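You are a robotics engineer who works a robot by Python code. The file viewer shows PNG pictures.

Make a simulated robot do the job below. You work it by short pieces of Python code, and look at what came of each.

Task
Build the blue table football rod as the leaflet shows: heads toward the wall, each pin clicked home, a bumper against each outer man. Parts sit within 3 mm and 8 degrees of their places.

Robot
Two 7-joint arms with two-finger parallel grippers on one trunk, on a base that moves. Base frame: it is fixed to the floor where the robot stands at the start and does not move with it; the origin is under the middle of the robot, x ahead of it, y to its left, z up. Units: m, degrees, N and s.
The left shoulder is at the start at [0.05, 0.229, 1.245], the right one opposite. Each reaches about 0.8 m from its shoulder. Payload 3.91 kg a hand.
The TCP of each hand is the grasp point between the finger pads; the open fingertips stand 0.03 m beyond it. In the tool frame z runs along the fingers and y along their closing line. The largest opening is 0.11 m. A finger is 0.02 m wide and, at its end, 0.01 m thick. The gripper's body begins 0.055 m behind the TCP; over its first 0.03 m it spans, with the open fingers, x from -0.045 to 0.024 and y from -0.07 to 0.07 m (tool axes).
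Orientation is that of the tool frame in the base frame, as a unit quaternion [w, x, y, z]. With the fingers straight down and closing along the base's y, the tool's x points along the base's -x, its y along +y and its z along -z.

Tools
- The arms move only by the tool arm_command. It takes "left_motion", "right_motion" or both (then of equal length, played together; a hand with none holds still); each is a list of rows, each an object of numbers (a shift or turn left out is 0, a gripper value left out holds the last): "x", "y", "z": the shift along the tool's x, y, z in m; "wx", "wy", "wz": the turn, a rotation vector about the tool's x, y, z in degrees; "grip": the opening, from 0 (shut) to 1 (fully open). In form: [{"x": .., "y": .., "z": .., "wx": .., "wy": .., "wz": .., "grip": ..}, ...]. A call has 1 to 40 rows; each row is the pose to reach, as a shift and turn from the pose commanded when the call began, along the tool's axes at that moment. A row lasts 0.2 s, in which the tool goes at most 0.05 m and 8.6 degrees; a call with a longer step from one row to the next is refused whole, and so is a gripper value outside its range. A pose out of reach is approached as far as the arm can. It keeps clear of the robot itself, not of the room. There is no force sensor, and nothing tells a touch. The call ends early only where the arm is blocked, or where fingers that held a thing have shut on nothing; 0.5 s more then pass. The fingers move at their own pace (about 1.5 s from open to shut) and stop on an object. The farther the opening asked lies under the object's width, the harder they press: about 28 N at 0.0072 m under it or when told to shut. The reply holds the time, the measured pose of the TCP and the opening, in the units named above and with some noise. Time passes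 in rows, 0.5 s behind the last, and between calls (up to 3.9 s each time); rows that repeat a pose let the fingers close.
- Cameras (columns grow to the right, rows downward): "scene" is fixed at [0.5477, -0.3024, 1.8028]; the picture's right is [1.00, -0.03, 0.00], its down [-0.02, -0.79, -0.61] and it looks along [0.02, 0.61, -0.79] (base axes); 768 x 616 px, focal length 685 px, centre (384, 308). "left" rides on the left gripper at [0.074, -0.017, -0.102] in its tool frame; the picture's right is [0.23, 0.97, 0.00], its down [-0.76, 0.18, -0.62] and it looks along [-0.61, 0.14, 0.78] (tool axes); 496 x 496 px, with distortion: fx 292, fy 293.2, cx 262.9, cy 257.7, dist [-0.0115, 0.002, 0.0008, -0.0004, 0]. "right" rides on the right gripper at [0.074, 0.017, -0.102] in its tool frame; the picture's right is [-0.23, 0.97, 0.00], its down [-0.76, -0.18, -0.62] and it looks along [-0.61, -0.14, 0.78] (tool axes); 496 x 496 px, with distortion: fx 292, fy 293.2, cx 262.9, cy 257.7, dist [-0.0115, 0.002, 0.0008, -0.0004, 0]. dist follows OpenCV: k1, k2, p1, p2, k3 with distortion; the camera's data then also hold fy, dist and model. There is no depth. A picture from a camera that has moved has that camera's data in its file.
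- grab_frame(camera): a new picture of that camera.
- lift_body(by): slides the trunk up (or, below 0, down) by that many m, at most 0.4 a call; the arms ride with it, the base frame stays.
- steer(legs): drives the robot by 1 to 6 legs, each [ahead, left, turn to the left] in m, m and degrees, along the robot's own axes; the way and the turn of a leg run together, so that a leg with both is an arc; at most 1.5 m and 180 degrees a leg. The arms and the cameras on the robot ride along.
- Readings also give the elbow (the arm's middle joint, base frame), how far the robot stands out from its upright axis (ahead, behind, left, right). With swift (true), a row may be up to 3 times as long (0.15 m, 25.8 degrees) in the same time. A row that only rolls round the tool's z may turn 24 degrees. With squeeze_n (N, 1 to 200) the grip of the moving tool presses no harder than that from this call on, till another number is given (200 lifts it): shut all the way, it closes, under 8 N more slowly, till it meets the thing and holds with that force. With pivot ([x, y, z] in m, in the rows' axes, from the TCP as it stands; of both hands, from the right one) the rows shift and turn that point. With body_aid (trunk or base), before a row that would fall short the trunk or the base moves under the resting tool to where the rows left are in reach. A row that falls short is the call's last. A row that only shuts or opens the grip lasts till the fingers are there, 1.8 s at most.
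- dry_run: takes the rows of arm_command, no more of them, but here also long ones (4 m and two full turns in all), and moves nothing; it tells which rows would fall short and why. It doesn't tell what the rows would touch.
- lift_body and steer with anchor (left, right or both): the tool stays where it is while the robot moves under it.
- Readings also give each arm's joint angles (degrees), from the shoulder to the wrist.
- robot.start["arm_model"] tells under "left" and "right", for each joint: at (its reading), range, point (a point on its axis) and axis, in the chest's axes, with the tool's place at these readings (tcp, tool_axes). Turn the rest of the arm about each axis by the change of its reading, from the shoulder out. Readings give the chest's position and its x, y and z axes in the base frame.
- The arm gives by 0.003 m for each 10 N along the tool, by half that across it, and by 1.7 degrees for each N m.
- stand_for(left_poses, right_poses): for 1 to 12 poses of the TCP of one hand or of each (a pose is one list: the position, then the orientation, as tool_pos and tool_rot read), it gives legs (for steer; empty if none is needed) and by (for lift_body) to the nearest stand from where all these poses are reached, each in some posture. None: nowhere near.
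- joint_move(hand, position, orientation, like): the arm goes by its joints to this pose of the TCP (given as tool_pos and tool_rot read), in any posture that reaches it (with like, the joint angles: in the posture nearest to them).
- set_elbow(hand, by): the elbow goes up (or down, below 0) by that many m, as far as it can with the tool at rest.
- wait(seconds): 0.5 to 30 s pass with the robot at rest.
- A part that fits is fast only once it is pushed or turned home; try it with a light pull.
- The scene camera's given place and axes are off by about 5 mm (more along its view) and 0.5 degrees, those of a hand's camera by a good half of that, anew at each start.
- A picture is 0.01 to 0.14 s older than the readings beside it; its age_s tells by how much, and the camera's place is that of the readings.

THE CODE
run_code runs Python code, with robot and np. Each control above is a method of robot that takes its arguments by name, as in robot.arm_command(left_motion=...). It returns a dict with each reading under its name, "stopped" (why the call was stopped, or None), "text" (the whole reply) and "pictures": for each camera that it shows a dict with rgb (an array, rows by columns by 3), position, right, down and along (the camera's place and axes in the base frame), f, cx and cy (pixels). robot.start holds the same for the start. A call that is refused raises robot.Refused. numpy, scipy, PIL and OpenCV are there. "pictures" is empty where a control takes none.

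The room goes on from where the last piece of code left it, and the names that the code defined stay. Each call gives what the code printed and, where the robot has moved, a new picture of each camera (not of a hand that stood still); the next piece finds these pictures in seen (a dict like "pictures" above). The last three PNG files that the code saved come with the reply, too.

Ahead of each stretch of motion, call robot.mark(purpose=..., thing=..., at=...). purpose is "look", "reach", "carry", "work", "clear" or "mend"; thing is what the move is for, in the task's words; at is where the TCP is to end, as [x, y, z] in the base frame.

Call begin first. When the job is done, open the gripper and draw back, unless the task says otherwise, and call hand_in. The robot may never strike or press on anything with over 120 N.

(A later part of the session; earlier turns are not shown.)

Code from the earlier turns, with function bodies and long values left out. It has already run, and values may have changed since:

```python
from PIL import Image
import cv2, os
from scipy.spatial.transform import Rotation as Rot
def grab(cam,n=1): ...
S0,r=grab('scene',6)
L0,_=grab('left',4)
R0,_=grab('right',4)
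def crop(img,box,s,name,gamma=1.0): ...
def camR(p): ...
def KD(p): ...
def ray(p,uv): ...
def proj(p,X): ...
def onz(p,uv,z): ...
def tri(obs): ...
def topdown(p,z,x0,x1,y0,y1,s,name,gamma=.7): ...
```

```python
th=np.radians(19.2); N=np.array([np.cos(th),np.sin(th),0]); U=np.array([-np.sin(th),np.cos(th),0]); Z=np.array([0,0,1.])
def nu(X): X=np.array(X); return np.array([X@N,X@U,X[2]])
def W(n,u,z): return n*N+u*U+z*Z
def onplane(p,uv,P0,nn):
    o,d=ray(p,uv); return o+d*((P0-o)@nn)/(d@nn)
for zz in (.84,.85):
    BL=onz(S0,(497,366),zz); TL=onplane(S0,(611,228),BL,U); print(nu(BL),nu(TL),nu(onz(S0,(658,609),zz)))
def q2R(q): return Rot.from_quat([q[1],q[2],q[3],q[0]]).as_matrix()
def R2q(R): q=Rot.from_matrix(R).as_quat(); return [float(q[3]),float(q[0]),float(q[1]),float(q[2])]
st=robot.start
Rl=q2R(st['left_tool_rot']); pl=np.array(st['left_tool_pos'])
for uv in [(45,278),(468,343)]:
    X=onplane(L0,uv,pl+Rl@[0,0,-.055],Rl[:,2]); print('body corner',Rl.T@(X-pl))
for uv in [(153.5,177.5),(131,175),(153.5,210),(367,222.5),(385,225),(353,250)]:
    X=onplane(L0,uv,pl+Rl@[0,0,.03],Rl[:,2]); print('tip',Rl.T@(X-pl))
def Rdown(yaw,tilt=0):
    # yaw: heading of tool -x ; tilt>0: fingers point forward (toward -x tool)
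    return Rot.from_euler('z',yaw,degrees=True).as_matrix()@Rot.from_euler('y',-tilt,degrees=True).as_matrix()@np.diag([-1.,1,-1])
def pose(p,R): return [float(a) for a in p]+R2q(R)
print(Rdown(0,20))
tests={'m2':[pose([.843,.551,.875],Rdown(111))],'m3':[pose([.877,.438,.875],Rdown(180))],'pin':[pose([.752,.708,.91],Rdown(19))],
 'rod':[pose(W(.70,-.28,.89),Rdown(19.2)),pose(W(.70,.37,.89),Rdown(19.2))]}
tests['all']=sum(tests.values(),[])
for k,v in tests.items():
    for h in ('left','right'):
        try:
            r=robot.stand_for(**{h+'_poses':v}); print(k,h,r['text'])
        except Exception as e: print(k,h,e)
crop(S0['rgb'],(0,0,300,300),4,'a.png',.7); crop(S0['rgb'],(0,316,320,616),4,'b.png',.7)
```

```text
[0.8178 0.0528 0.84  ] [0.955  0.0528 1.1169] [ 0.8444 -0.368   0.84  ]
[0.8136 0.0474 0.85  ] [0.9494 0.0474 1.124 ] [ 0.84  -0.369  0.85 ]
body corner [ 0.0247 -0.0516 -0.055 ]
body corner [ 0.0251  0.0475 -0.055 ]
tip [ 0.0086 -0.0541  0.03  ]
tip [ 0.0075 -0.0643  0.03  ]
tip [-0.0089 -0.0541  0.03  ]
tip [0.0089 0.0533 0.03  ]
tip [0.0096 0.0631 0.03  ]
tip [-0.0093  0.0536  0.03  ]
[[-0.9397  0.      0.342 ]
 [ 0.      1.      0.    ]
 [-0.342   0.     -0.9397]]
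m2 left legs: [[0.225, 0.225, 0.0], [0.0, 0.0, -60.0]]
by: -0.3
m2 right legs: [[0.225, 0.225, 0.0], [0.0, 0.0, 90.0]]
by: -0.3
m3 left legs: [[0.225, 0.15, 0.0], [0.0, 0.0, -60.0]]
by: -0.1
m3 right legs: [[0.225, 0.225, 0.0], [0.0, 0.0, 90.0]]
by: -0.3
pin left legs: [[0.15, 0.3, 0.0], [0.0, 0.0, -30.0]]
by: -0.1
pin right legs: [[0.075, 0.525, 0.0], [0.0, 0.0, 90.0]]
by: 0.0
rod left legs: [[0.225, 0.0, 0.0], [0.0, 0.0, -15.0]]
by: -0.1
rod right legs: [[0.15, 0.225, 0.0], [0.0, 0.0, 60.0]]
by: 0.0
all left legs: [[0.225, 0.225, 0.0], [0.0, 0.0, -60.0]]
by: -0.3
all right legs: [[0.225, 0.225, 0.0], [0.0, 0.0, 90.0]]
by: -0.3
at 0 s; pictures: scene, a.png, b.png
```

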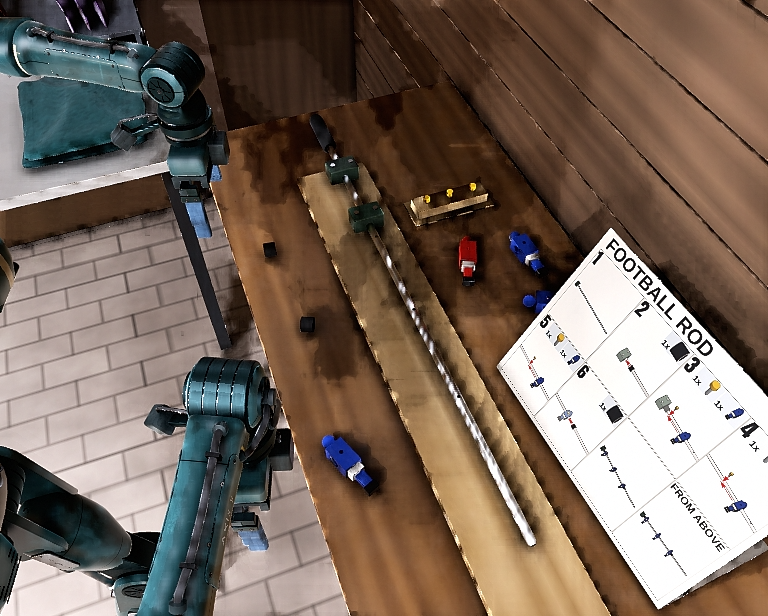

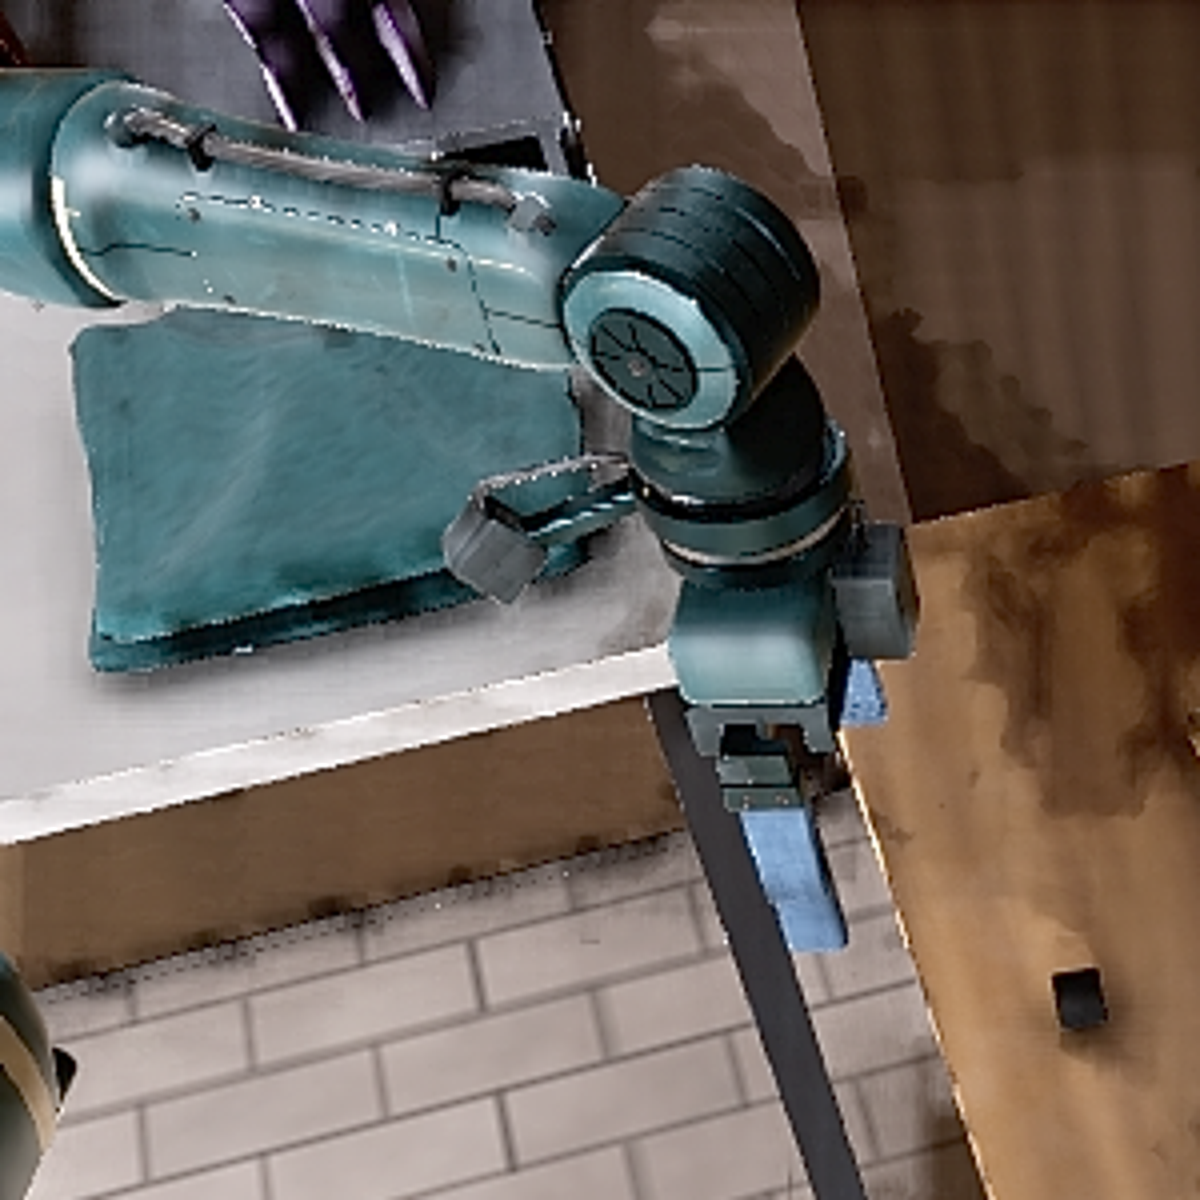

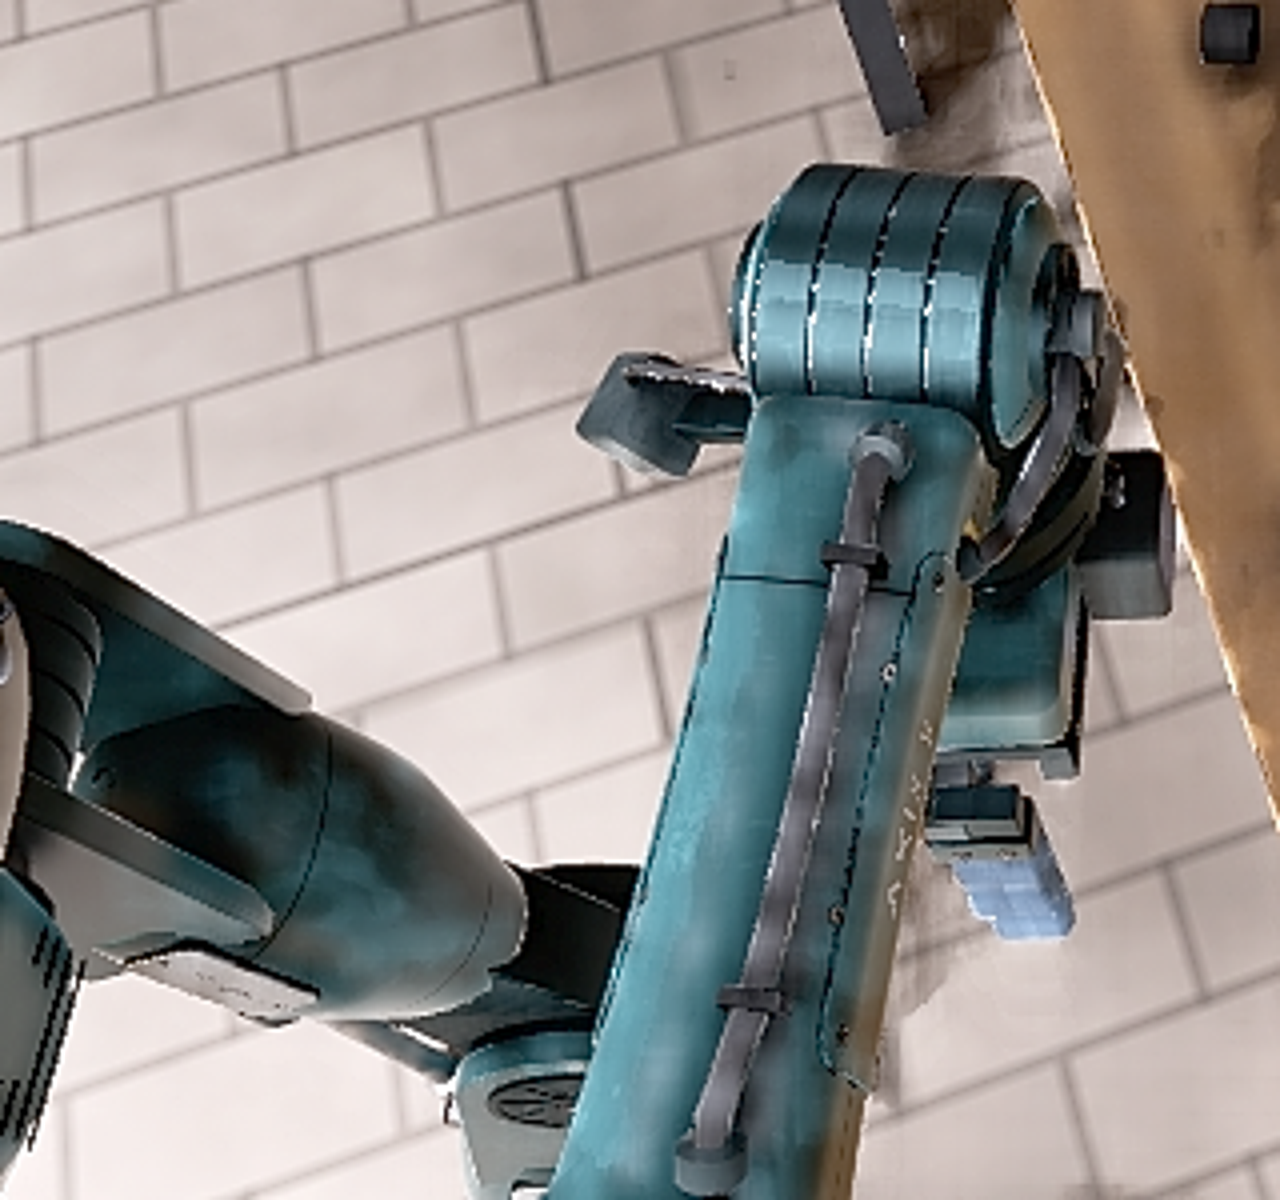

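```python
for n,p,uv in [('legS',S0,(226,347)),('legL1',L0,(397,68)),('legL2',L0,(437,14)),('legL3',L0,(68,106)),('legR1',R0,(209,137)),('legR2',R0,(188,149)),('legR3',R0,(46,252))]:
    print(n,nu(onz(p,uv,0)))
print('white table corner',nu(onplane(S0,(168,172),onz(S0,(226,347),0),U)), nu(onplane(S0,(0,203),onz(S0,(226,347),0),U)))
print('under table seen to',nu(onz(L0,(250,122),0)),nu(onz(R0,(380,85),0)))
AM=robot.start['arm_model']['right']
def fk(q,AM=AM):
    T=np.eye(4); pts=[]
    for i in range(7):
        a=np.array(AM['axis'][i]);a=a/np.linalg.norm(a);p=np.array(AM['point'][i])
        pts.append((T@np.r_[p,1])[:3])
        R=Rot.from_rotvec(a*np.radians(q[i]-AM['at'][i])).as_matrix()
        M=np.eye(4);M[:3,:3]=R;M[:3,3]=p-R@p;T=T@M
    return (T@np.r_[AM['tcp'],1])[:3],T[:3,:3]@np.array(AM['tool_axes']).T,np.array(pts)
from scipy.optimize import least_squares
lo,hi=np.array(AM['range']).T
def ik(p,R,q0,base,h,zc):
    Rb=Rot.from_euler('z',h,degrees=True).as_matrix(); pc=Rb.T@(p-np.array([base[0],base[1],zc])); Rc=Rb.T@R
    def f(q):
        a,b,_=fk(q); return np.r_[(a-pc)*1000,Rot.from_matrix(b@Rc.T).as_rotvec()*300,(q-q0)*.02]
    s=least_squares(f,np.clip(q0,lo+2.1,hi-2.1),bounds=(lo+2,hi-2)); return s.x,np.linalg.norm(s.fun[:6])
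base=W(.235,.30,0);h=19.2+42
q=np.array(AM['at'])
for nm,n,u,z,yaw in [('a',.55,.4,.95,0),('a',.7,.2,.95,45),('a',.7,0,.95,70),('start',.72,-.28,.89,90),('mid',.72,0,.89,90),('mid',.72,.2,.89,90),('end',.72,.38,.89,90),('a',.66,.15,.95,100),('m1',.53,-.04,.875,110),('start',.70,-.29,.89,0),('mid',.7,0,.89,0),('mid',.7,.18,.89,0),('end',.7,.366,.89,0),('pinC',.943,.421,.91,0),('m2',.977,.243,.875,92),('m3',.972,.125,.875,161),('b2',.534,.441,.875,-19)]:
    q,e=ik(W(n,u,z),Rdown(19.2+yaw),q,base,h,1.17); print(nm,np.round(q),round(e,1))
```

```text
legS [0.3902 0.8787 0.    ]
legL1 [0.5324 0.7968 0.    ]
legL2 [0.3918 0.9014 0.    ]
legL3 [ 0.5269 -0.4426  0.    ]
legR1 [ 0.5133 -0.4456  0.    ]
legR2 [ 0.5043 -0.547   0.    ]
legR3 [ 0.5069 -1.5216  0.    ]
white table corner [0.3857 0.8787 0.7265] [0.0209 0.8787 0.75  ]
under table seen to [0.659  0.2478 0.    ] [0.6993 0.1853 0.    ]
a [ 78.  45. -85. 135.  82. -93. 131.] 0.0
a [ 78.  99. -86. 133.  86. -83.  32.] 0.0
a [ 80. 133. -93. 124.  90. -78. -37.] 0.0
start [  94.  129. -107.   63.   94.  -76. -114.] 0.0
mid [  95.  128. -110.  118.   80.  -78.  -57.] 0.0
mid [  94.   95. -113.  127.   78.  -75.  -15.] 0.0
end [  91.   59. -108.  111.   84.  -74.    5.] 0.0
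a [ 89. 114. -97. 142.  84. -85. -30.] 0.0
m1 [  43.  145. -120.  139.   71.  -24.  -73.] 0.0
start [  71.  126. -115.   64.  121.  -61.  -31.] 0.0
mid [  69.  127. -100.  122.   87.  -61.   36.] 0.0
mid [ 73. 100. -95. 131.  77. -72.  75.] 0.0
end [ 77.  62. -93. 117.  78. -80.  98.] 0.0
pinC [ 82.  36. -87.  43.  87. -84.  48.] 0.0
m2 [ 76.  58. -87.  51.  90. -78. -57.] 0.0
m3 [  72.   72.  -86.   56.   93.  -76. -136.] 0.0
b2 [  39.   29.  -59.  125.   53. -113.  137.] 0.0
at 0 s; pictures: none, as the robot has not moved
```

```python
VIEWS=[]
def view(r,tag,n=6):
    p,rr=grab('right',n); p['tcp']=np.array(r['right_tool_pos']); p['R']=q2R(r['right_tool_rot']); p['gap']=r['right_finger_gap']; p['tag']=tag
    VIEWS.append(p); return p
R0['tcp']=np.array(st['right_tool_pos']);R0['R']=q2R(st['right_tool_rot']);R0['tag']='start';R0['gap']=.11;VIEWS.append(R0)
robot.mark(purpose='reach',thing='bumper',at=[0.438,0.408,0.875])
r=robot.steer(legs=[[0.160,0.262,39.2]])
print(r['text'])
v=view(r,'stand1')
print(robot.grab_frame(camera='right').keys())
crop(v['rgb'],(0,0,496,340),2.5,'a.png',.7)
```

```text
clock: 3.0
left_tool_pos: [0.0098, 0.8409, 1.1384]
left_tool_rot: [0.0, -0.34, 0.94, 0.0]
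left_finger_gap: 0.11
left_joint angles: [32.3, 107.6, -26.9, 117.3, 106.3, -89.0, 18.4]
left_elbow: [-0.2634, 0.714, 1.3269]
right_tool_pos: [0.368, 0.5759, 1.0961]
right_tool_rot: [0.0, -0.34, 0.941, -0.001]
right_finger_gap: 0.1098
right_joint angles: [89.3, 12.1, -82.1, 94.6, 89.9, -97.9, 82.4]
right_elbow: [0.5126, 0.3115, 1.247]
trunk travel left (down, up): [-0.465, 0.038]
robot x, y, heading: [0.0569, 0.2993, 39.7]
stands out: [0.461, 0.295, 0.592, 0.33]
chest position: [0.0585, 0.296, 1.2452]
chest axes: [[0.7688, 0.6395, 0.0], [-0.6395, 0.7688, 0.0007], [0.0005, -0.0006, 1.0]]
dict_keys(['stopped', 'text', 'taken', 'pictures'])
at 3 s; pictures: scene, right, left, a.png
```

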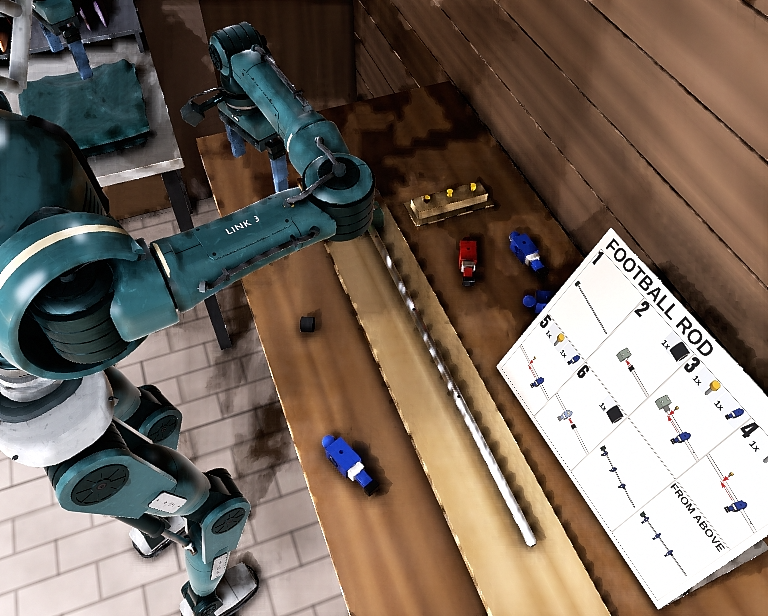

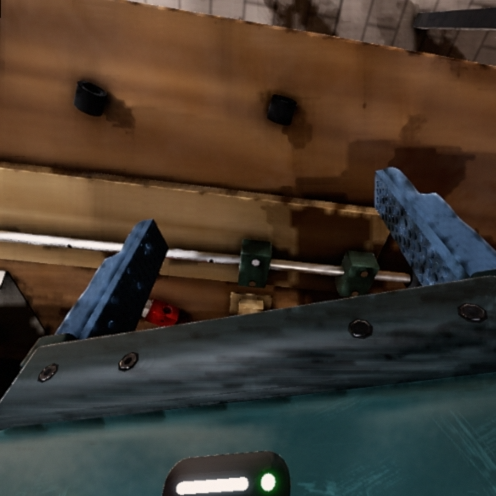

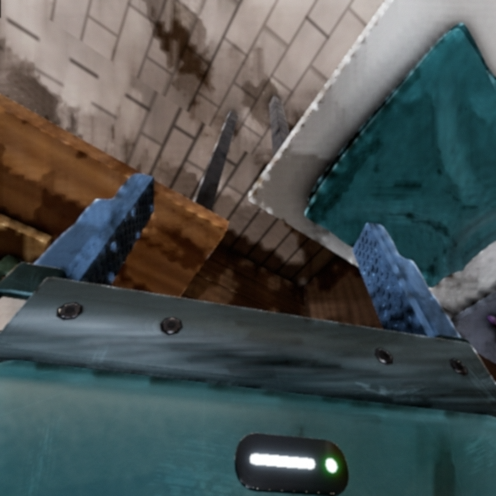

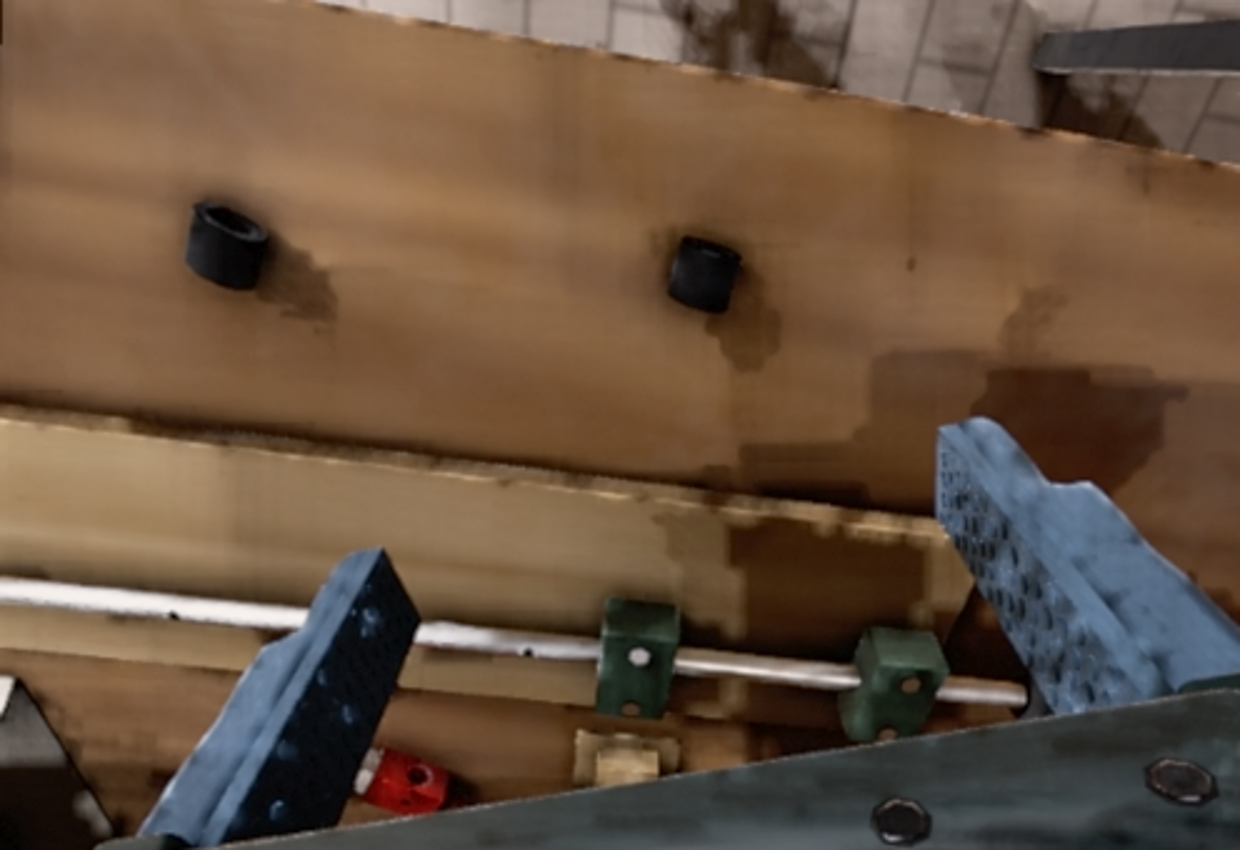

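```python
for p in VIEWS:
    print(p['tag'],p['R'].T@(p['position']-p['tcp'])); print(p['R'].T@camR(p))
for i in range(4):
    p=robot.grab_frame(camera='right')['pictures']['right']; print(p['position'],p['right'],p['along'])
print(seen['right']['position'],v['position'])
V1=v
for n,a,b in [('b1',(307.5,324.3),(91.2,98.2)),('b2',(269.8,249.6),(281.6,109.6)),('h1',(376.3,236.3),(211.2,261)),('h2',(414,309),(69.5,246.3)),('screw',(356.6,212.2),(255.6,262.8)),('screw2',(332.5,164.7),(364.4,274))]:
    X,e=tri([(S0,a),(V1,b)]); print(n,X,nu(X),e)
def crop(img,box,s,name=None,gamma=1.0,gain=1.0):
    a=(255*np.clip(gain*img/255.,0,1)**gamma).astype(np.uint8)
    im=Image.fromarray(a).crop(box); im=im.resize((int(im.width*s),int(im.height*s)),Image.BICUBIC)
    if name: im.save(name)
    return im
crop(V1['rgb'],(60,68,120,128),12,'a.png',.5);crop(V1['rgb'],(252,80,312,140),12,'b.png',.5)
```

```text
start [ 0.0748  0.0182 -0.1014]
[[-0.2275 -0.7612 -0.6072]
 [ 0.9738 -0.1786 -0.1409]
 [-0.0011 -0.6234  0.7819]]
stand1 [ 0.0733  0.0174 -0.1013]
[[-0.2269 -0.7609 -0.6079]
 [ 0.9739 -0.178  -0.1407]
 [-0.0011 -0.624   0.7814]]
[0.3004 0.5426 1.1974] [-0.4481  0.894  -0.0009] [ 0.558   0.2789 -0.7815]
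[0.3004 0.5426 1.1974] [-0.4481  0.894  -0.0009] [ 0.558   0.2789 -0.7815]
[0.3004 0.5426 1.1974] [-0.4481  0.894  -0.0009] [ 0.558   0.2789 -0.7815]
[0.3004 0.5426 1.1974] [-0.4481  0.894  -0.0009] [ 0.558   0.2789 -0.7815]
[0.3004 0.5426 1.1974] [0.3004 0.5426 1.1974]
b1 [0.4361 0.4064 0.8516] [0.5454 0.2404 0.8516] [array([-0.1,  0. ]), array([0. , 0.1])]
b2 [0.3566 0.5938 0.8415] [0.532  0.4435 0.8415] [array([ 0.2, -0.1]), array([ 0. , -0.5])]
h1 [0.5617 0.5912 0.8788] [0.7249 0.3735 0.8788] [array([ 1.2, -1.8]), array([-0.8, -2.7])]
h2 [0.6215 0.4129 0.8824] [0.7227 0.1856 0.8824] [array([ 1. , -1.1]), array([-0.5, -1.8])]
screw [0.5257 0.6428 0.8927] [0.7079 0.4341 0.8927] [array([ 1.2, -2.1]), array([-1. , -3.3])]
screw2 [0.477  0.786  0.8904] [0.709  0.5854 0.8904] [array([ 0.9, -2.8]), array([-2. , -3.8])]
at 3 s; pictures: a.png, b.png
```

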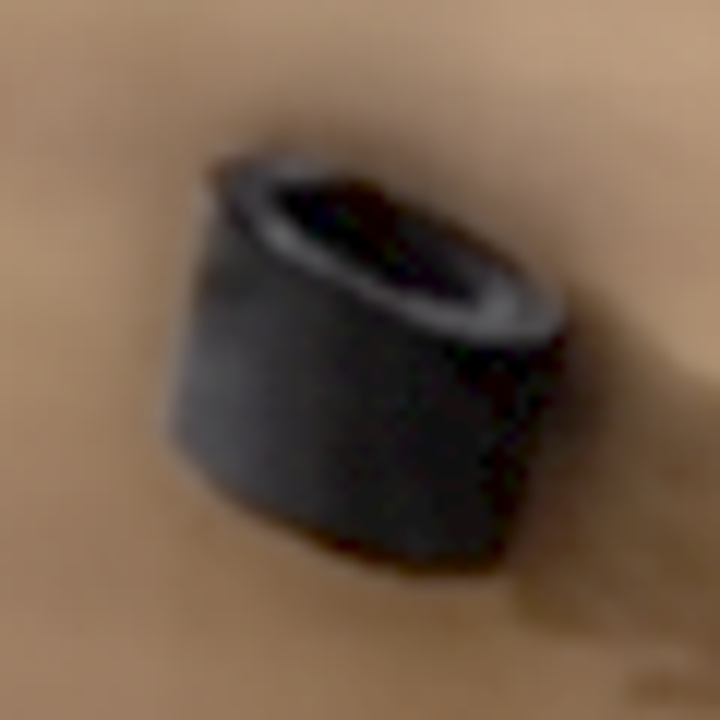

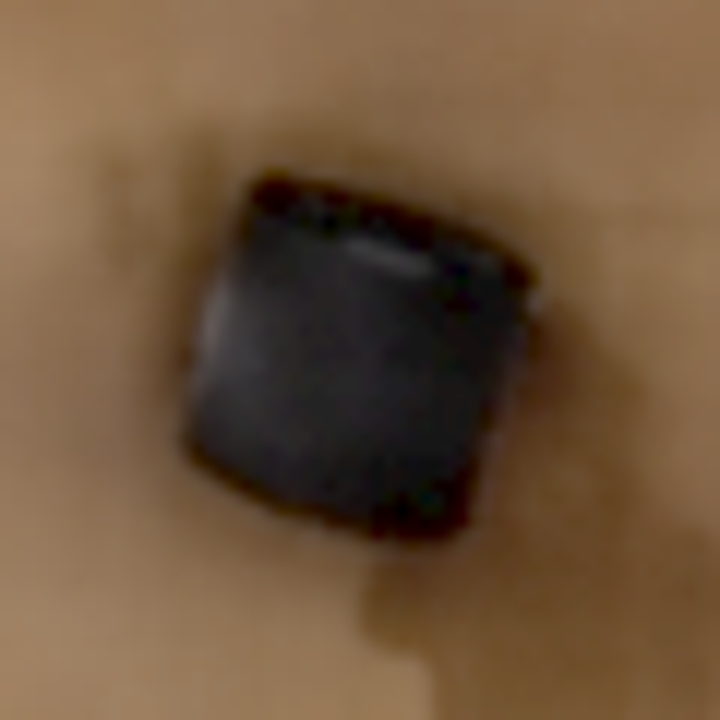

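```python
from scipy.ndimage import map_coordinates, gaussian_filter1d, gaussian_filter
from scipy.spatial import ConvexHull
from scipy.spatial.transform import Slerp
from PIL import ImageDraw
MT=np.array([.074,.017,-.102]); MR=Rot.from_matrix([p['R'].T@camR(p) for p in VIEWS]).mean().as_matrix()
def tcp_of(p):
    R=camR(p)@MR.T; return np.array(p['position'])-R@MT,R
def cyl_pts(c,ax,r,L,n=48):
    ax=ax/np.linalg.norm(ax); a=np.cross(ax,[.01,.02,1]) if abs(ax[2])<.9 else np.cross(ax,[1,0,0]); a/=np.linalg.norm(a); b=np.cross(ax,a)
    t=np.linspace(0,2*np.pi,n,endpoint=False); ring=r*(np.outer(np.cos(t),a)+np.outer(np.sin(t),b))
    return np.r_[c+ring-ax*L/2,c+ring+ax*L/2]
def hull_d(uv,pts):
    e=ConvexHull(uv).equations; return (pts@e[:,:2].T+e[:,2]).max(1)
def outline(ch,seed,rad,thr,s=4):
    x0,y0=max(int(seed[0]-rad),0),max(int(seed[1]-rad),0); sub=ch[y0:y0+2*rad,x0:x0+2*rad].astype(np.float32)
    up=cv2.resize(sub,None,fx=s,fy=s,interpolation=cv2.INTER_CUBIC)
    cs,_=cv2.findContours((up>thr).astype(np.uint8),cv2.RETR_EXTERNAL,cv2.CHAIN_APPROX_NONE)
    c=max(cs,key=lambda c:cv2.pointPolygonTest(c,(float((seed[0]-x0)*s),float((seed[1]-y0)*s)),True))[:,0]
    return (c+.5)/s-.5+[x0,y0]
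def overlay(p,box,s,name,sets,gamma=.6,gain=1.):
    im=crop(p['rgb'],box,s,None,gamma,gain); d=ImageDraw.Draw(im)
    for pts,col in sets:
        for q in np.atleast_2d(pts):
            x=(q[0]+.5-box[0])*s;y=(q[1]+.5-box[1])*s; d.ellipse([x-1.2,y-1.2,x+1.2,y+1.2],fill=col)
    im.save(name)
def dark_outline(p,seed,rad):
    g=p['rgb'][...,0].astype(float); x,y=int(seed[0]),int(seed[1])
    bg=np.median(g[y-rad:y+rad,x-rad:x+rad]); return outline(-g,seed,rad,-(0.42*bg+.5*g[y,x]))
obs=[(S0,dark_outline(S0,(307,324),16)),(L0,dark_outline(L0,(215,195),22)),(V1,dark_outline(V1,(91,98),30))]
def yv(a): return np.array([np.cos(np.radians(a)),np.sin(np.radians(a)),0])
for p,o in obs:
    f=lambda x:hull_d(proj(p,cyl_pts(np.array([x[0],x[1],.85]),yv(x[2]),x[3],x[4])),o)
    s=least_squares(f,[.436,.407,0,.013,.022],x_scale=[.001,.001,3,.001,.001],loss='soft_l1',f_scale=.5); print(s.x,np.std(s.fun))
overlay(V1,(60,68,120,128),12,'a.png',[(o,'red'),(proj(V1,cyl_pts(np.r_[s.x[:2],.85],yv(s.x[2]),*s.x[3:])),'lime')])
print(tcp_of(V1))
```

```text
[0.4372 0.4039 4.832  0.0163 0.025 ] 1.2698653706876741
[ 0.4411  0.4112 -3.4577  0.0114  0.0242] 0.6341499857333307
[ 0.4368  0.4082 -4.2608  0.0162  0.02  ] 0.780034696611135
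(array([0.3683, 0.5767, 1.0954]), array([[-0.7688, -0.6394,  0.001 ],
       [-0.6394,  0.7688, -0.0017],
       [ 0.0003, -0.002 , -1.    ]]))
at 3 s; pictures: a.png
```

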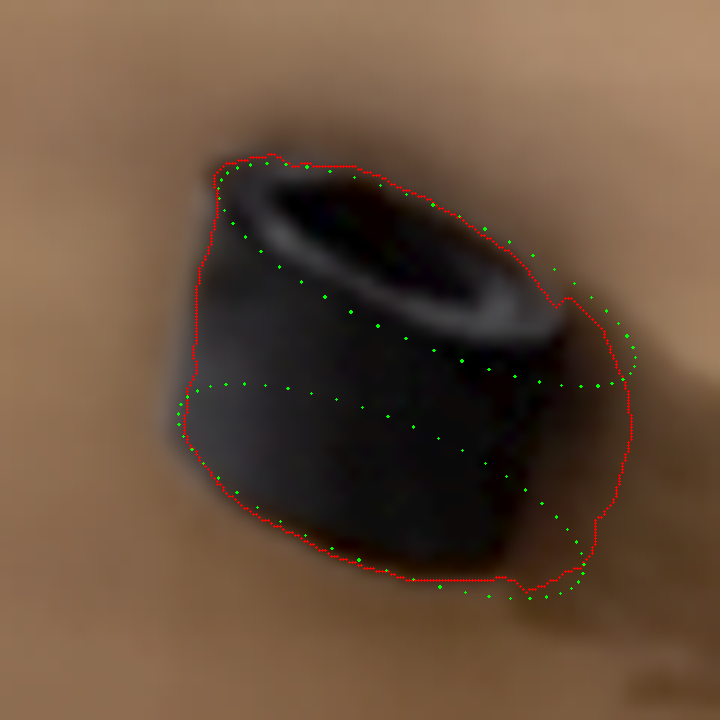

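```python
def now():
    p=robot.grab_frame(camera='right')['pictures']['right']; return tcp_of(p)
CMD=[*now(),1.0]
LOG=[]
def plan(wps,v=.04,w=7.5,ease=True,minrows=1,smooth=.03):
    # wps: list of (pos,R,grip) ; returns rows relative to CMD
    ps=[CMD[0]]+[np.array(a[0],float) for a in wps]; Rs=[CMD[1]]; gs=[CMD[2]]
    for a in wps:
        Rs.append(a[1] if len(a)>1 and a[1] is not None else Rs[-1]); gs.append(a[2] if len(a)>2 and a[2] is not None else gs[-1])
    vs=[a[3] if len(a)>3 else v for a in wps]
    d=[max(np.linalg.norm(ps[i+1]-ps[i])/vs[i],np.degrees(Rot.from_matrix(Rs[i+1]@Rs[i].T).magnitude())/w,1e-3) for i in range(len(wps))]
    T=np.r_[0,np.cumsum(d)]; sl=Slerp(T,Rot.from_matrix(Rs)); ps=np.array(ps)
    n=max(int(np.ceil(T[-1]+(1 if ease and T[-1]>1.5 else 0))),minrows)
    wt=np.ones(n)
    if ease and n>2: wt[0]=wt[-1]=.5
    ts=np.minimum(np.cumsum(wt)/wt.sum()*T[-1],T[-1]); rows=[]
    P=lambda t:np.array([np.interp(t,T,ps[:,k]) for k in range(3)])
    prev=np.zeros(3)
    for t in ts:
        h=min(t,T[-1]-t,.6 if smooth else 0); p=(P(t-h)+2*P(t)+P(t+h))/4
        dp=CMD[1].T@(p-CMD[0]); rv=Rot.from_matrix(CMD[1].T@sl(t).as_matrix()).as_rotvec(degrees=True)
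        rows.append(dict(x=float(dp[0]),y=float(dp[1]),z=float(dp[2]),wx=float(rv[0]),wy=float(rv[1]),wz=float(rv[2]),grip=float(np.interp(t,T,gs))))
    return rows,[ps[-1],Rs[-1],gs[-1]]
def dry(wps,**k):
    rows,_=plan(wps,**k); print(len(rows),robot.dry_run(right_motion=rows)['text'])
def report(r):
    p,R=now(); LOG.append((p,R,np.array(r['right_tool_pos']),q2R(r['right_tool_rot'])))
    print('t',r['clock'],'stopped',r['stopped'],'nu',nu(p),'err mm',nu(p-CMD[0])*1000,'rot err',Rot.from_matrix(R@CMD[1].T).as_rotvec(degrees=True),'gap',r['right_finger_gap'])
    print('  q',r['right_joint angles'],'elbow',nu(r['right_elbow']),'chest',r['chest position'])
def go(wps,kw={},**k):
    rows,end=plan(wps,**k); r=robot.arm_command(right_motion=rows,**kw); CMD[:]=end
    if r['stopped']: print(r['text'])
    report(r); return r
def grip(g,**kw):
    r=robot.arm_command(right_motion=[dict(grip=float(g))],**kw); CMD[2]=g; report(r); return r
G=lambda w:w/.11
RT=lambda yaw,tilt=0:Rdown(19.2+yaw,tilt)
w1=[([.437,.407,.925],Rdown(-3),G(.055))]
dry(w1+[(W(.72,-.29,.93),RT(-90)),(W(.72,-.28,.885),),(W(.72,.39,.885),)],v=.3,w=40)
robot.mark(purpose='reach',thing='bumper',at=[0.437,0.407,0.872])
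r=go(w1); V2=view(r,'preb1')
crop(V2['rgb'],(0,0,496,340),2.5,'a.png',.6)
```

```text
7 every row is in reach
t 5.1 stopped None nu [0.5482 0.2409 0.925 ] err mm [1.6261 0.284  0.0112] rot err [ 0.0383  0.0588 -0.1695] gap 0.0544
  q [69.3, 46.0, -92.2, 118.8, 69.0, -82.1, 117.5] elbow [ 0.5546 -0.0572  1.1638] chest [0.0601, 0.296, 1.246]
at 5 s; pictures: scene, right, a.png
```

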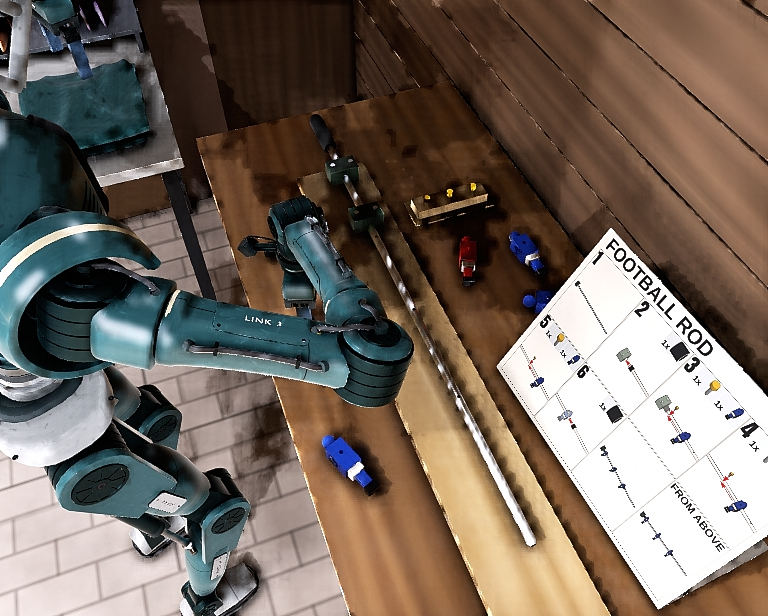

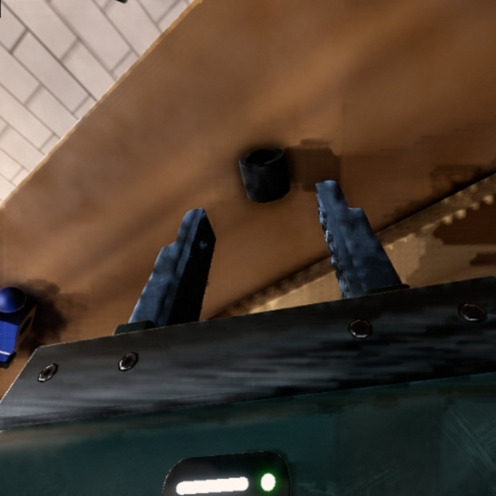

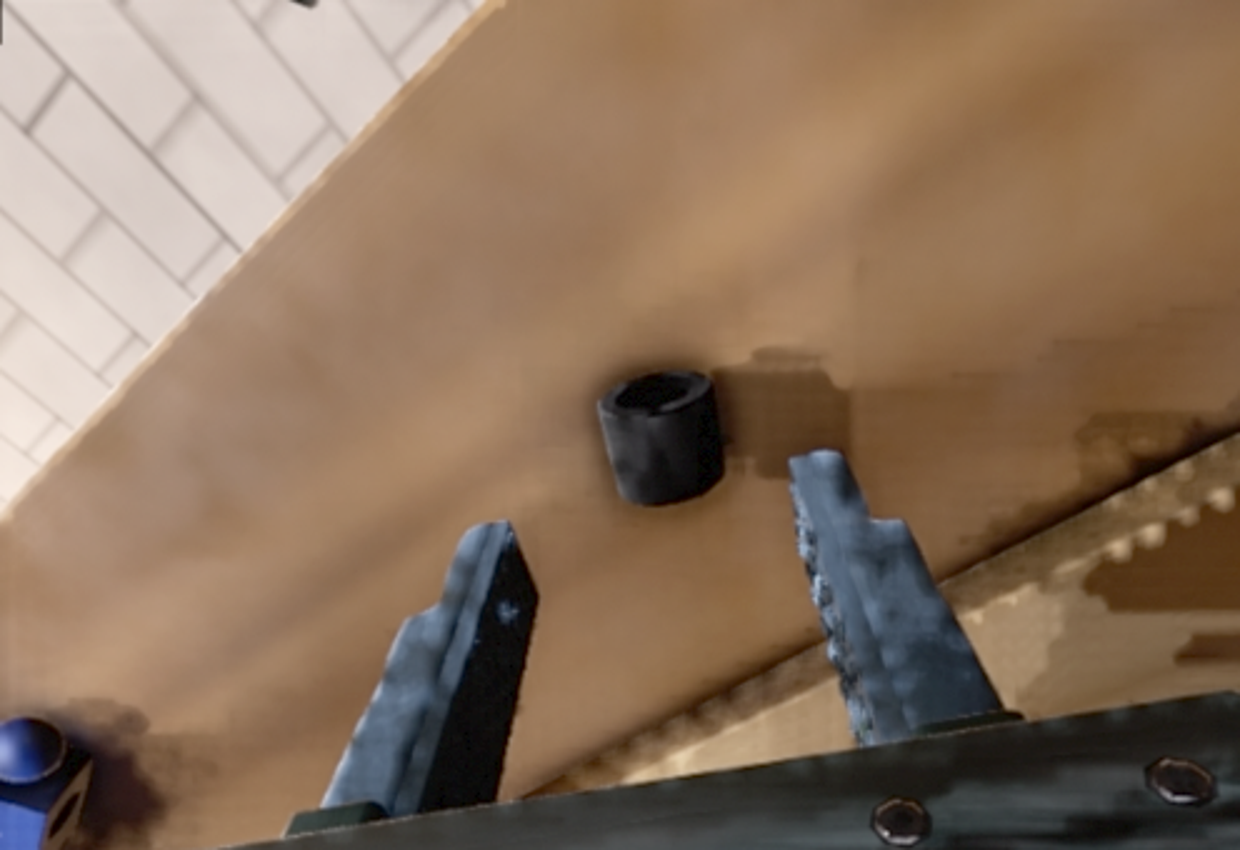

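```python
def hull_samples(uv,step=1.5):
    h=uv[ConvexHull(uv).vertices]; h=np.r_[h,h[:1]]; s=np.r_[0,np.cumsum(np.linalg.norm(np.diff(h,axis=0),axis=1))]
    t=np.arange(0,s[-1],step); f=lambda t:np.c_[np.interp(t%s[-1],s,h[:,0]),np.interp(t%s[-1],s,h[:,1])]
    d=f(t+.5)-f(t-.5); d/=np.linalg.norm(d,axis=1)[:,None]; return f(t),np.c_[d[:,1],-d[:,0]]
def snap(p,pts,nrm,rng=3,chan=None,sign=0,minv=3):
    im=p['rgb'].astype(float) if chan is None else chan(p['rgb'].astype(float))[...,None]
    ts=np.arange(-rng-1,rng+1.01,.1); tg=np.c_[-nrm[:,1],nrm[:,0]]; prof=0
    for o in (-.7,0,.7):
        Q=pts[:,None]+ts[None,:,None]*nrm[:,None]+o*tg[:,None]
        prof=prof+np.stack([map_coordinates(im[...,c],[Q[...,1],Q[...,0]],order=1,mode='nearest') for c in range(im.shape[2])],-1)/3
    g=gaussian_filter1d(prof,6,axis=1,order=1)*10
    m=np.linalg.norm(g,axis=-1) if sign==0 else sign*g.sum(-1)
    m=m[:,10:-10]; k=m.argmax(1); ok=(k>0)&(k<m.shape[1]-1)&(m.max(1)>minv)
    return pts+ts[10:-10][k][:,None]*nrm,ok
def fit_hull(model,x0,views,xs,rngs=(5,3,2,2),prior=None,mask=None,**k):
    x=np.array(x0,float)
    for rng in rngs:
        E=[]
        for p in views:
            a,n=hull_samples(proj(p,model(x))); e,ok=snap(p,a,n,rng,**k)
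            if mask: ok&=mask(p,a)
            E.append(e[ok])
        f=lambda x:np.concatenate([hull_d(proj(p,model(x)),e) for p,e in zip(views,E)]+([prior(x)] if prior else []))
        s=least_squares(f,x,x_scale=xs,loss='cauchy',f_scale=.5); x=s.x
    return x,E,np.median(np.abs(s.fun))
bm=lambda x:cyl_pts(x[:3],yv(x[3]),x[4],x[5])
X,e=tri([(V1,(91.2,98.2)),(V2,(264.5,175))]);print(X,e)
x,E,res=fit_hull(bm,np.r_[X,-3,.013,.023],[V1,V2],[.001,.001,.001,3,.001,.001]); print(x,res)
for p in (V1,V2):
    x1,E1,res=fit_hull(bm,x,[p],[.001,.001,.001,3,.001,.001],prior=lambda y:[(y[2]-.85)*1e5]*30 if 0 else [(y[2]-x[2])*1e4]); print(x1,res)
overlay(V2,(225,135,305,215),12,'a.png',[(E1[0],'red'),(proj(V2,bm(x1)),'lime')])
def fingerpts(p,gap):
    t,R=tcp_of(p); return np.array([t+R@[sx*.01,sy*(gap/2+k),z] for sx in(-1,1) for sy in(-1,1) for k,z in[(0,.03),(.01,.03),(0,.02),(0,.01),(0,0),(0,-.01),(0,-.02)]])
overlay(V2,(110,160,420,340),4,'b.png',[(proj(V2,fingerpts(V2,.0547)),'red')],gamma=.5)
overlay(V1,(50,150,496,350),3,'c.png',[(proj(V1,fingerpts(V1,.11)),'red')],gamma=.5)
```

```text
[0.4319 0.4106 0.8625] [array([-0.1,  0.2]), array([-0.1, -0.4])]
[ 0.431   0.4111  0.8649 -4.8405  0.0133  0.021 ] 0.2865514414182826
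[ 0.4315  0.4109  0.8649 -4.1339  0.0131  0.0215] 0.12289694461497191
[ 0.4309  0.4111  0.8649 -4.922   0.0133  0.0209] 0.2006770583156765
at 5 s; pictures: a.png, b.png, c.png
```

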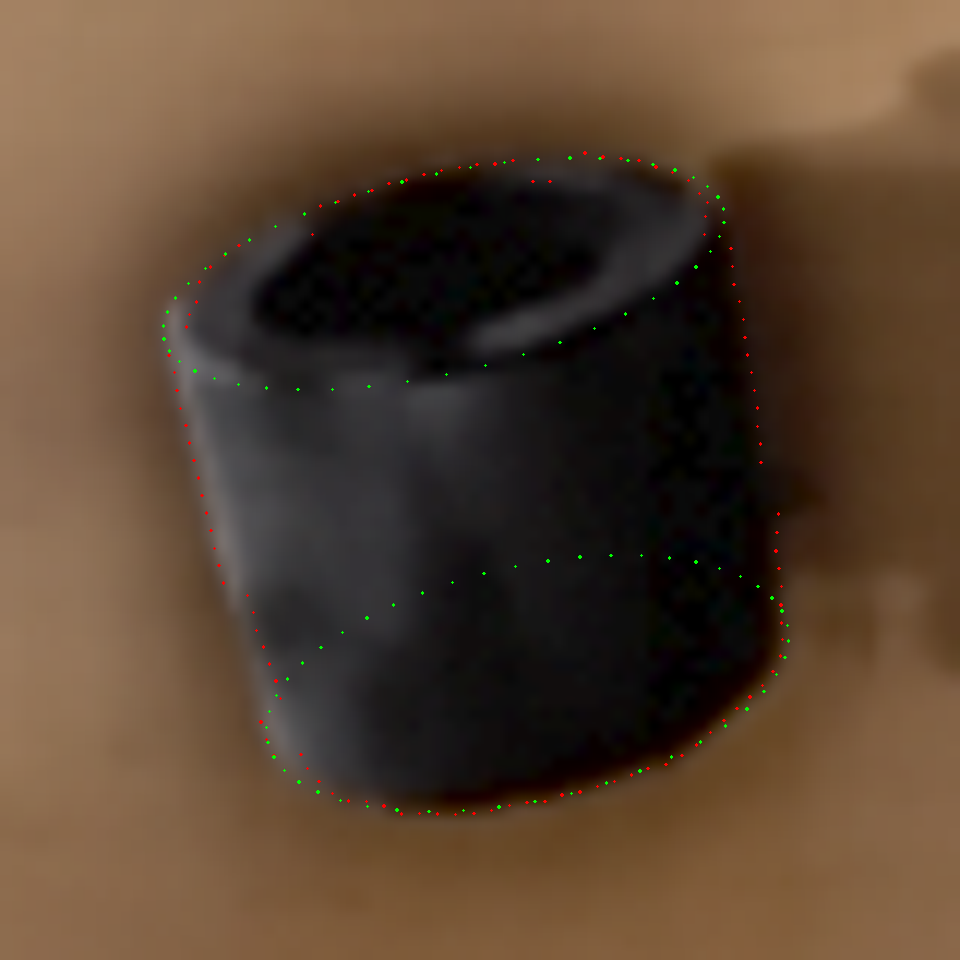

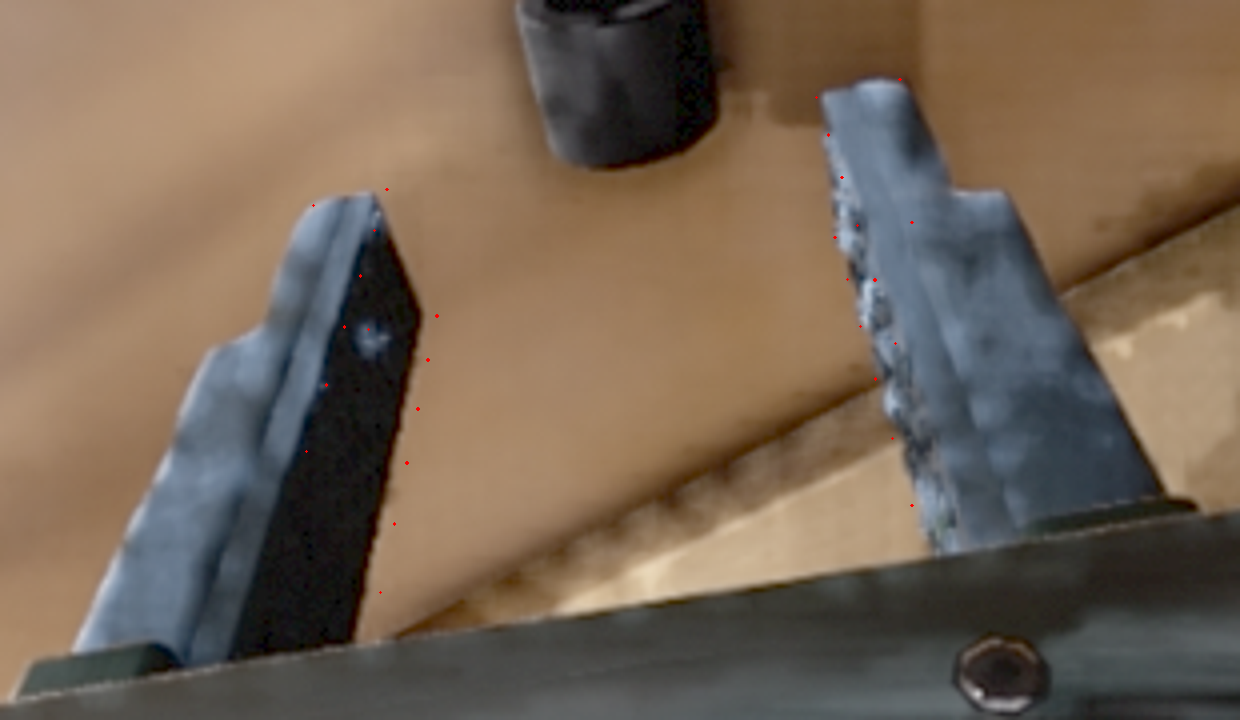

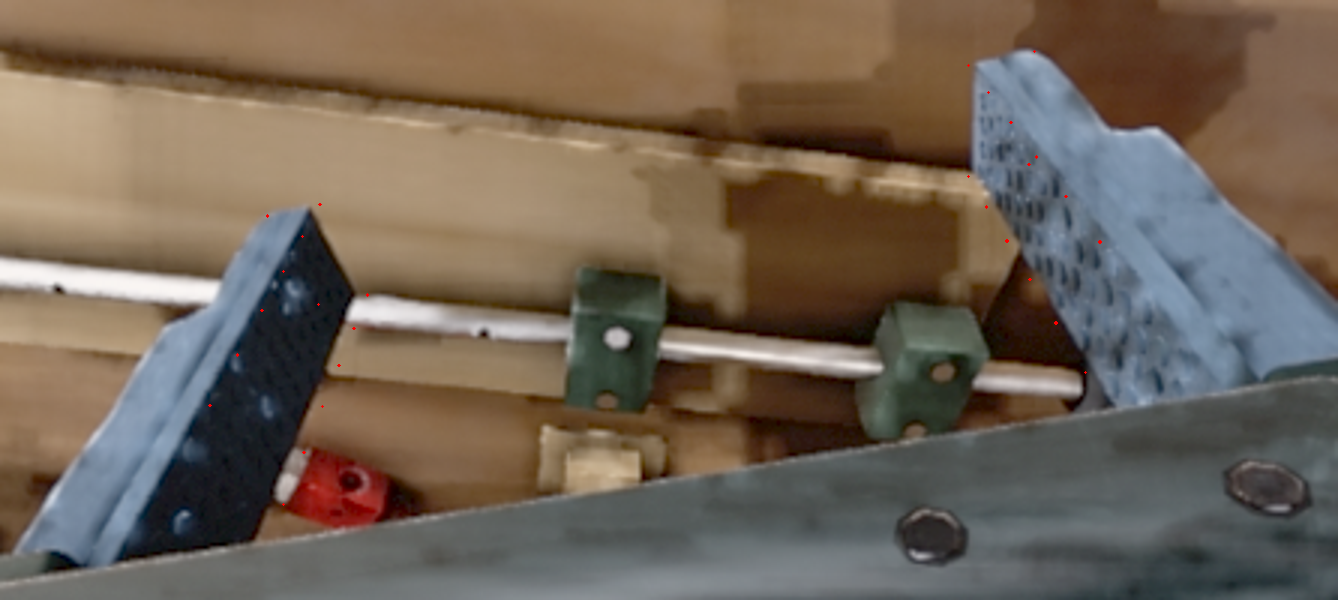

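```python
S0['cam']='scene';L0['cam']='left'
for p in VIEWS:p['cam']='right'
OBS={}
def add(n,p,uv,sig=.4): OBS.setdefault(n,[]); OBS[n]=[o for o in OBS[n] if o[0] is not p]+[(p,np.array(uv,float),sig)]
def blob(p,uv,rad,dark=True,chan=None,it=3):
    g=p['rgb'].astype(float).mean(-1) if chan is None else chan(p['rgb'].astype(float)); uv=np.array(uv,float)
    t=np.arange(-rad,rad+.01,.2); X,Y=np.meshgrid(t,t); m=X**2+Y**2<=rad**2; ring=m&(X**2+Y**2>(rad*.8)**2)
    for i in range(it):
        v=map_coordinates(g,[Y+uv[1],X+uv[0]],order=1); v=-v if dark else v
        bg=np.median(v[ring]); w=np.clip((v-bg)/(v[m].max()-bg)-.35,0,.3)*m; uv=uv+[(w*X).sum()/w.sum(),(w*Y).sum()/w.sum()]
    return uv
def montage(items,name,rad=10,s=10,gamma=.6,cols=6):
    w=2*rad*s; M=Image.new('RGB',(w*min(cols,len(items)),w*((len(items)-1)//cols+1)))
    for i,(lab,p,uv) in enumerate(items):
        x0,y0=int(round(uv[0]))-rad,int(round(uv[1]))-rad; im=crop(p['rgb'],(x0,y0,x0+2*rad,y0+2*rad),s,None,gamma); d=ImageDraw.Draw(im)
        x=(uv[0]+.5-x0)*s;y=(uv[1]+.5-y0)*s; d.line([x-5,y,x+5,y],fill='red');d.line([x,y-5,x,y+5],fill='red'); d.text((2,2),'%s %.1f %.1f'%(lab,uv[0],uv[1]),fill='lime'); M.paste(im,(w*(i%cols),w*(i//cols)))
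    M.save(name)
for n,p,uv,yaw in [('b1',S0,(307,324),-4),('b1',L0,(215,195),-4),('b1',V1,(90.7,97.7),-4),('b1',V2,(264,175),-4),('b2',S0,(269.3,249.1),13),('b2',L0,(355.8,172.1),13),('b2',V1,(281.1,109.1),13)]:
    X=onz(p,uv,.857)
    x1,E1,res=fit_hull(bm,np.r_[X,yaw,.0135,.022],[p],[.001,.001,.001,3,.001,.001],rngs=(3,2,2),prior=lambda y:[(y[2]-.857)*1e4]); print(n,p['cam'],x1,res); add(n,p,proj(p,x1[:3]),.3)
for n,p,uv,rad,dk in [('m1h',S0,(340.7,451.3),4,1),('m1h',R0,(403.1,160.5),5,1),('m1h',L0,(30.8,201.5),5,1),('h1',S0,(375.8,235.8),2.5,1),('h1',V1,(210.7,260.5),3,1),('h2',S0,(413.5,308.5),2.5,1),('h2',V1,(69,245.8),3,1),('h3',S0,(458.3,395.7),3,1)]:
    add(n,p,blob(p,uv,rad,dk,it=1) if n=='m1h' else uv,.4)
for n,p,uv in [('sA',S0,(356.1,211.8)),('sA',L0,(348.1,286.9)),('sA',V1,(255.1,262.2)),('sB',S0,(375,206.8)),('sB',V1,(252,283.2)),('sC',S0,(332.1,164.2)),('sC',L0,(441.8,280.2)),('sC',V1,(364,273.5)),('m1head',R0,(422.1,134.1)),('m1head',L0,(49,188.5)),('m1head',S0,(328,441))]: add(n,p,uv,.5)
FOBS=[(V2,(203,207.75),(1,-1),.055),(V2,(215,238.5),(-1,-1),.055),(V2,(315,182.5),(1,1),.055),(V1,(152.5,218.5),(1,-1),.11),(V1,(167.5,247.2),(-1,-1),.11),(V1,(374.5,170.2),(1,1),.11),(V1,(373.8,206.8),(-1,1),.11)]
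montage([(n+p['cam'][0],p,uv) for n in OBS for p,uv,_ in OBS[n] if n[0]!='b']+[('f',p,uv) for p,uv,_,_ in FOBS],'a.png',rad=12,s=9)
```

```text
b1 scene [ 0.4361  0.4031  0.857  -4.1328  0.013   0.022 ] 0.09692550755335105
b1 left [ 0.4365  0.4096  0.857  -5.7572  0.0132  0.0206] 0.09899691223367313
b1 right [ 0.4347  0.4077  0.857  -4.1262  0.0134  0.022 ] 0.11712028248873096
b1 right [ 0.4341  0.4103  0.857  -4.9732  0.0139  0.022 ] 0.1971790894942842
b2 scene [ 0.3589  0.5783  0.857  11.1688  0.0145  0.022 ] 0.14662981455512636
b2 left [0.3611 0.5908 0.857  7.2868 0.0123 0.0274] 0.25226808288203983
b2 right [ 0.3548  0.5914  0.857  11.7292  0.0134  0.0224] 0.11332605347234903
at 5 s; pictures: a.png
```

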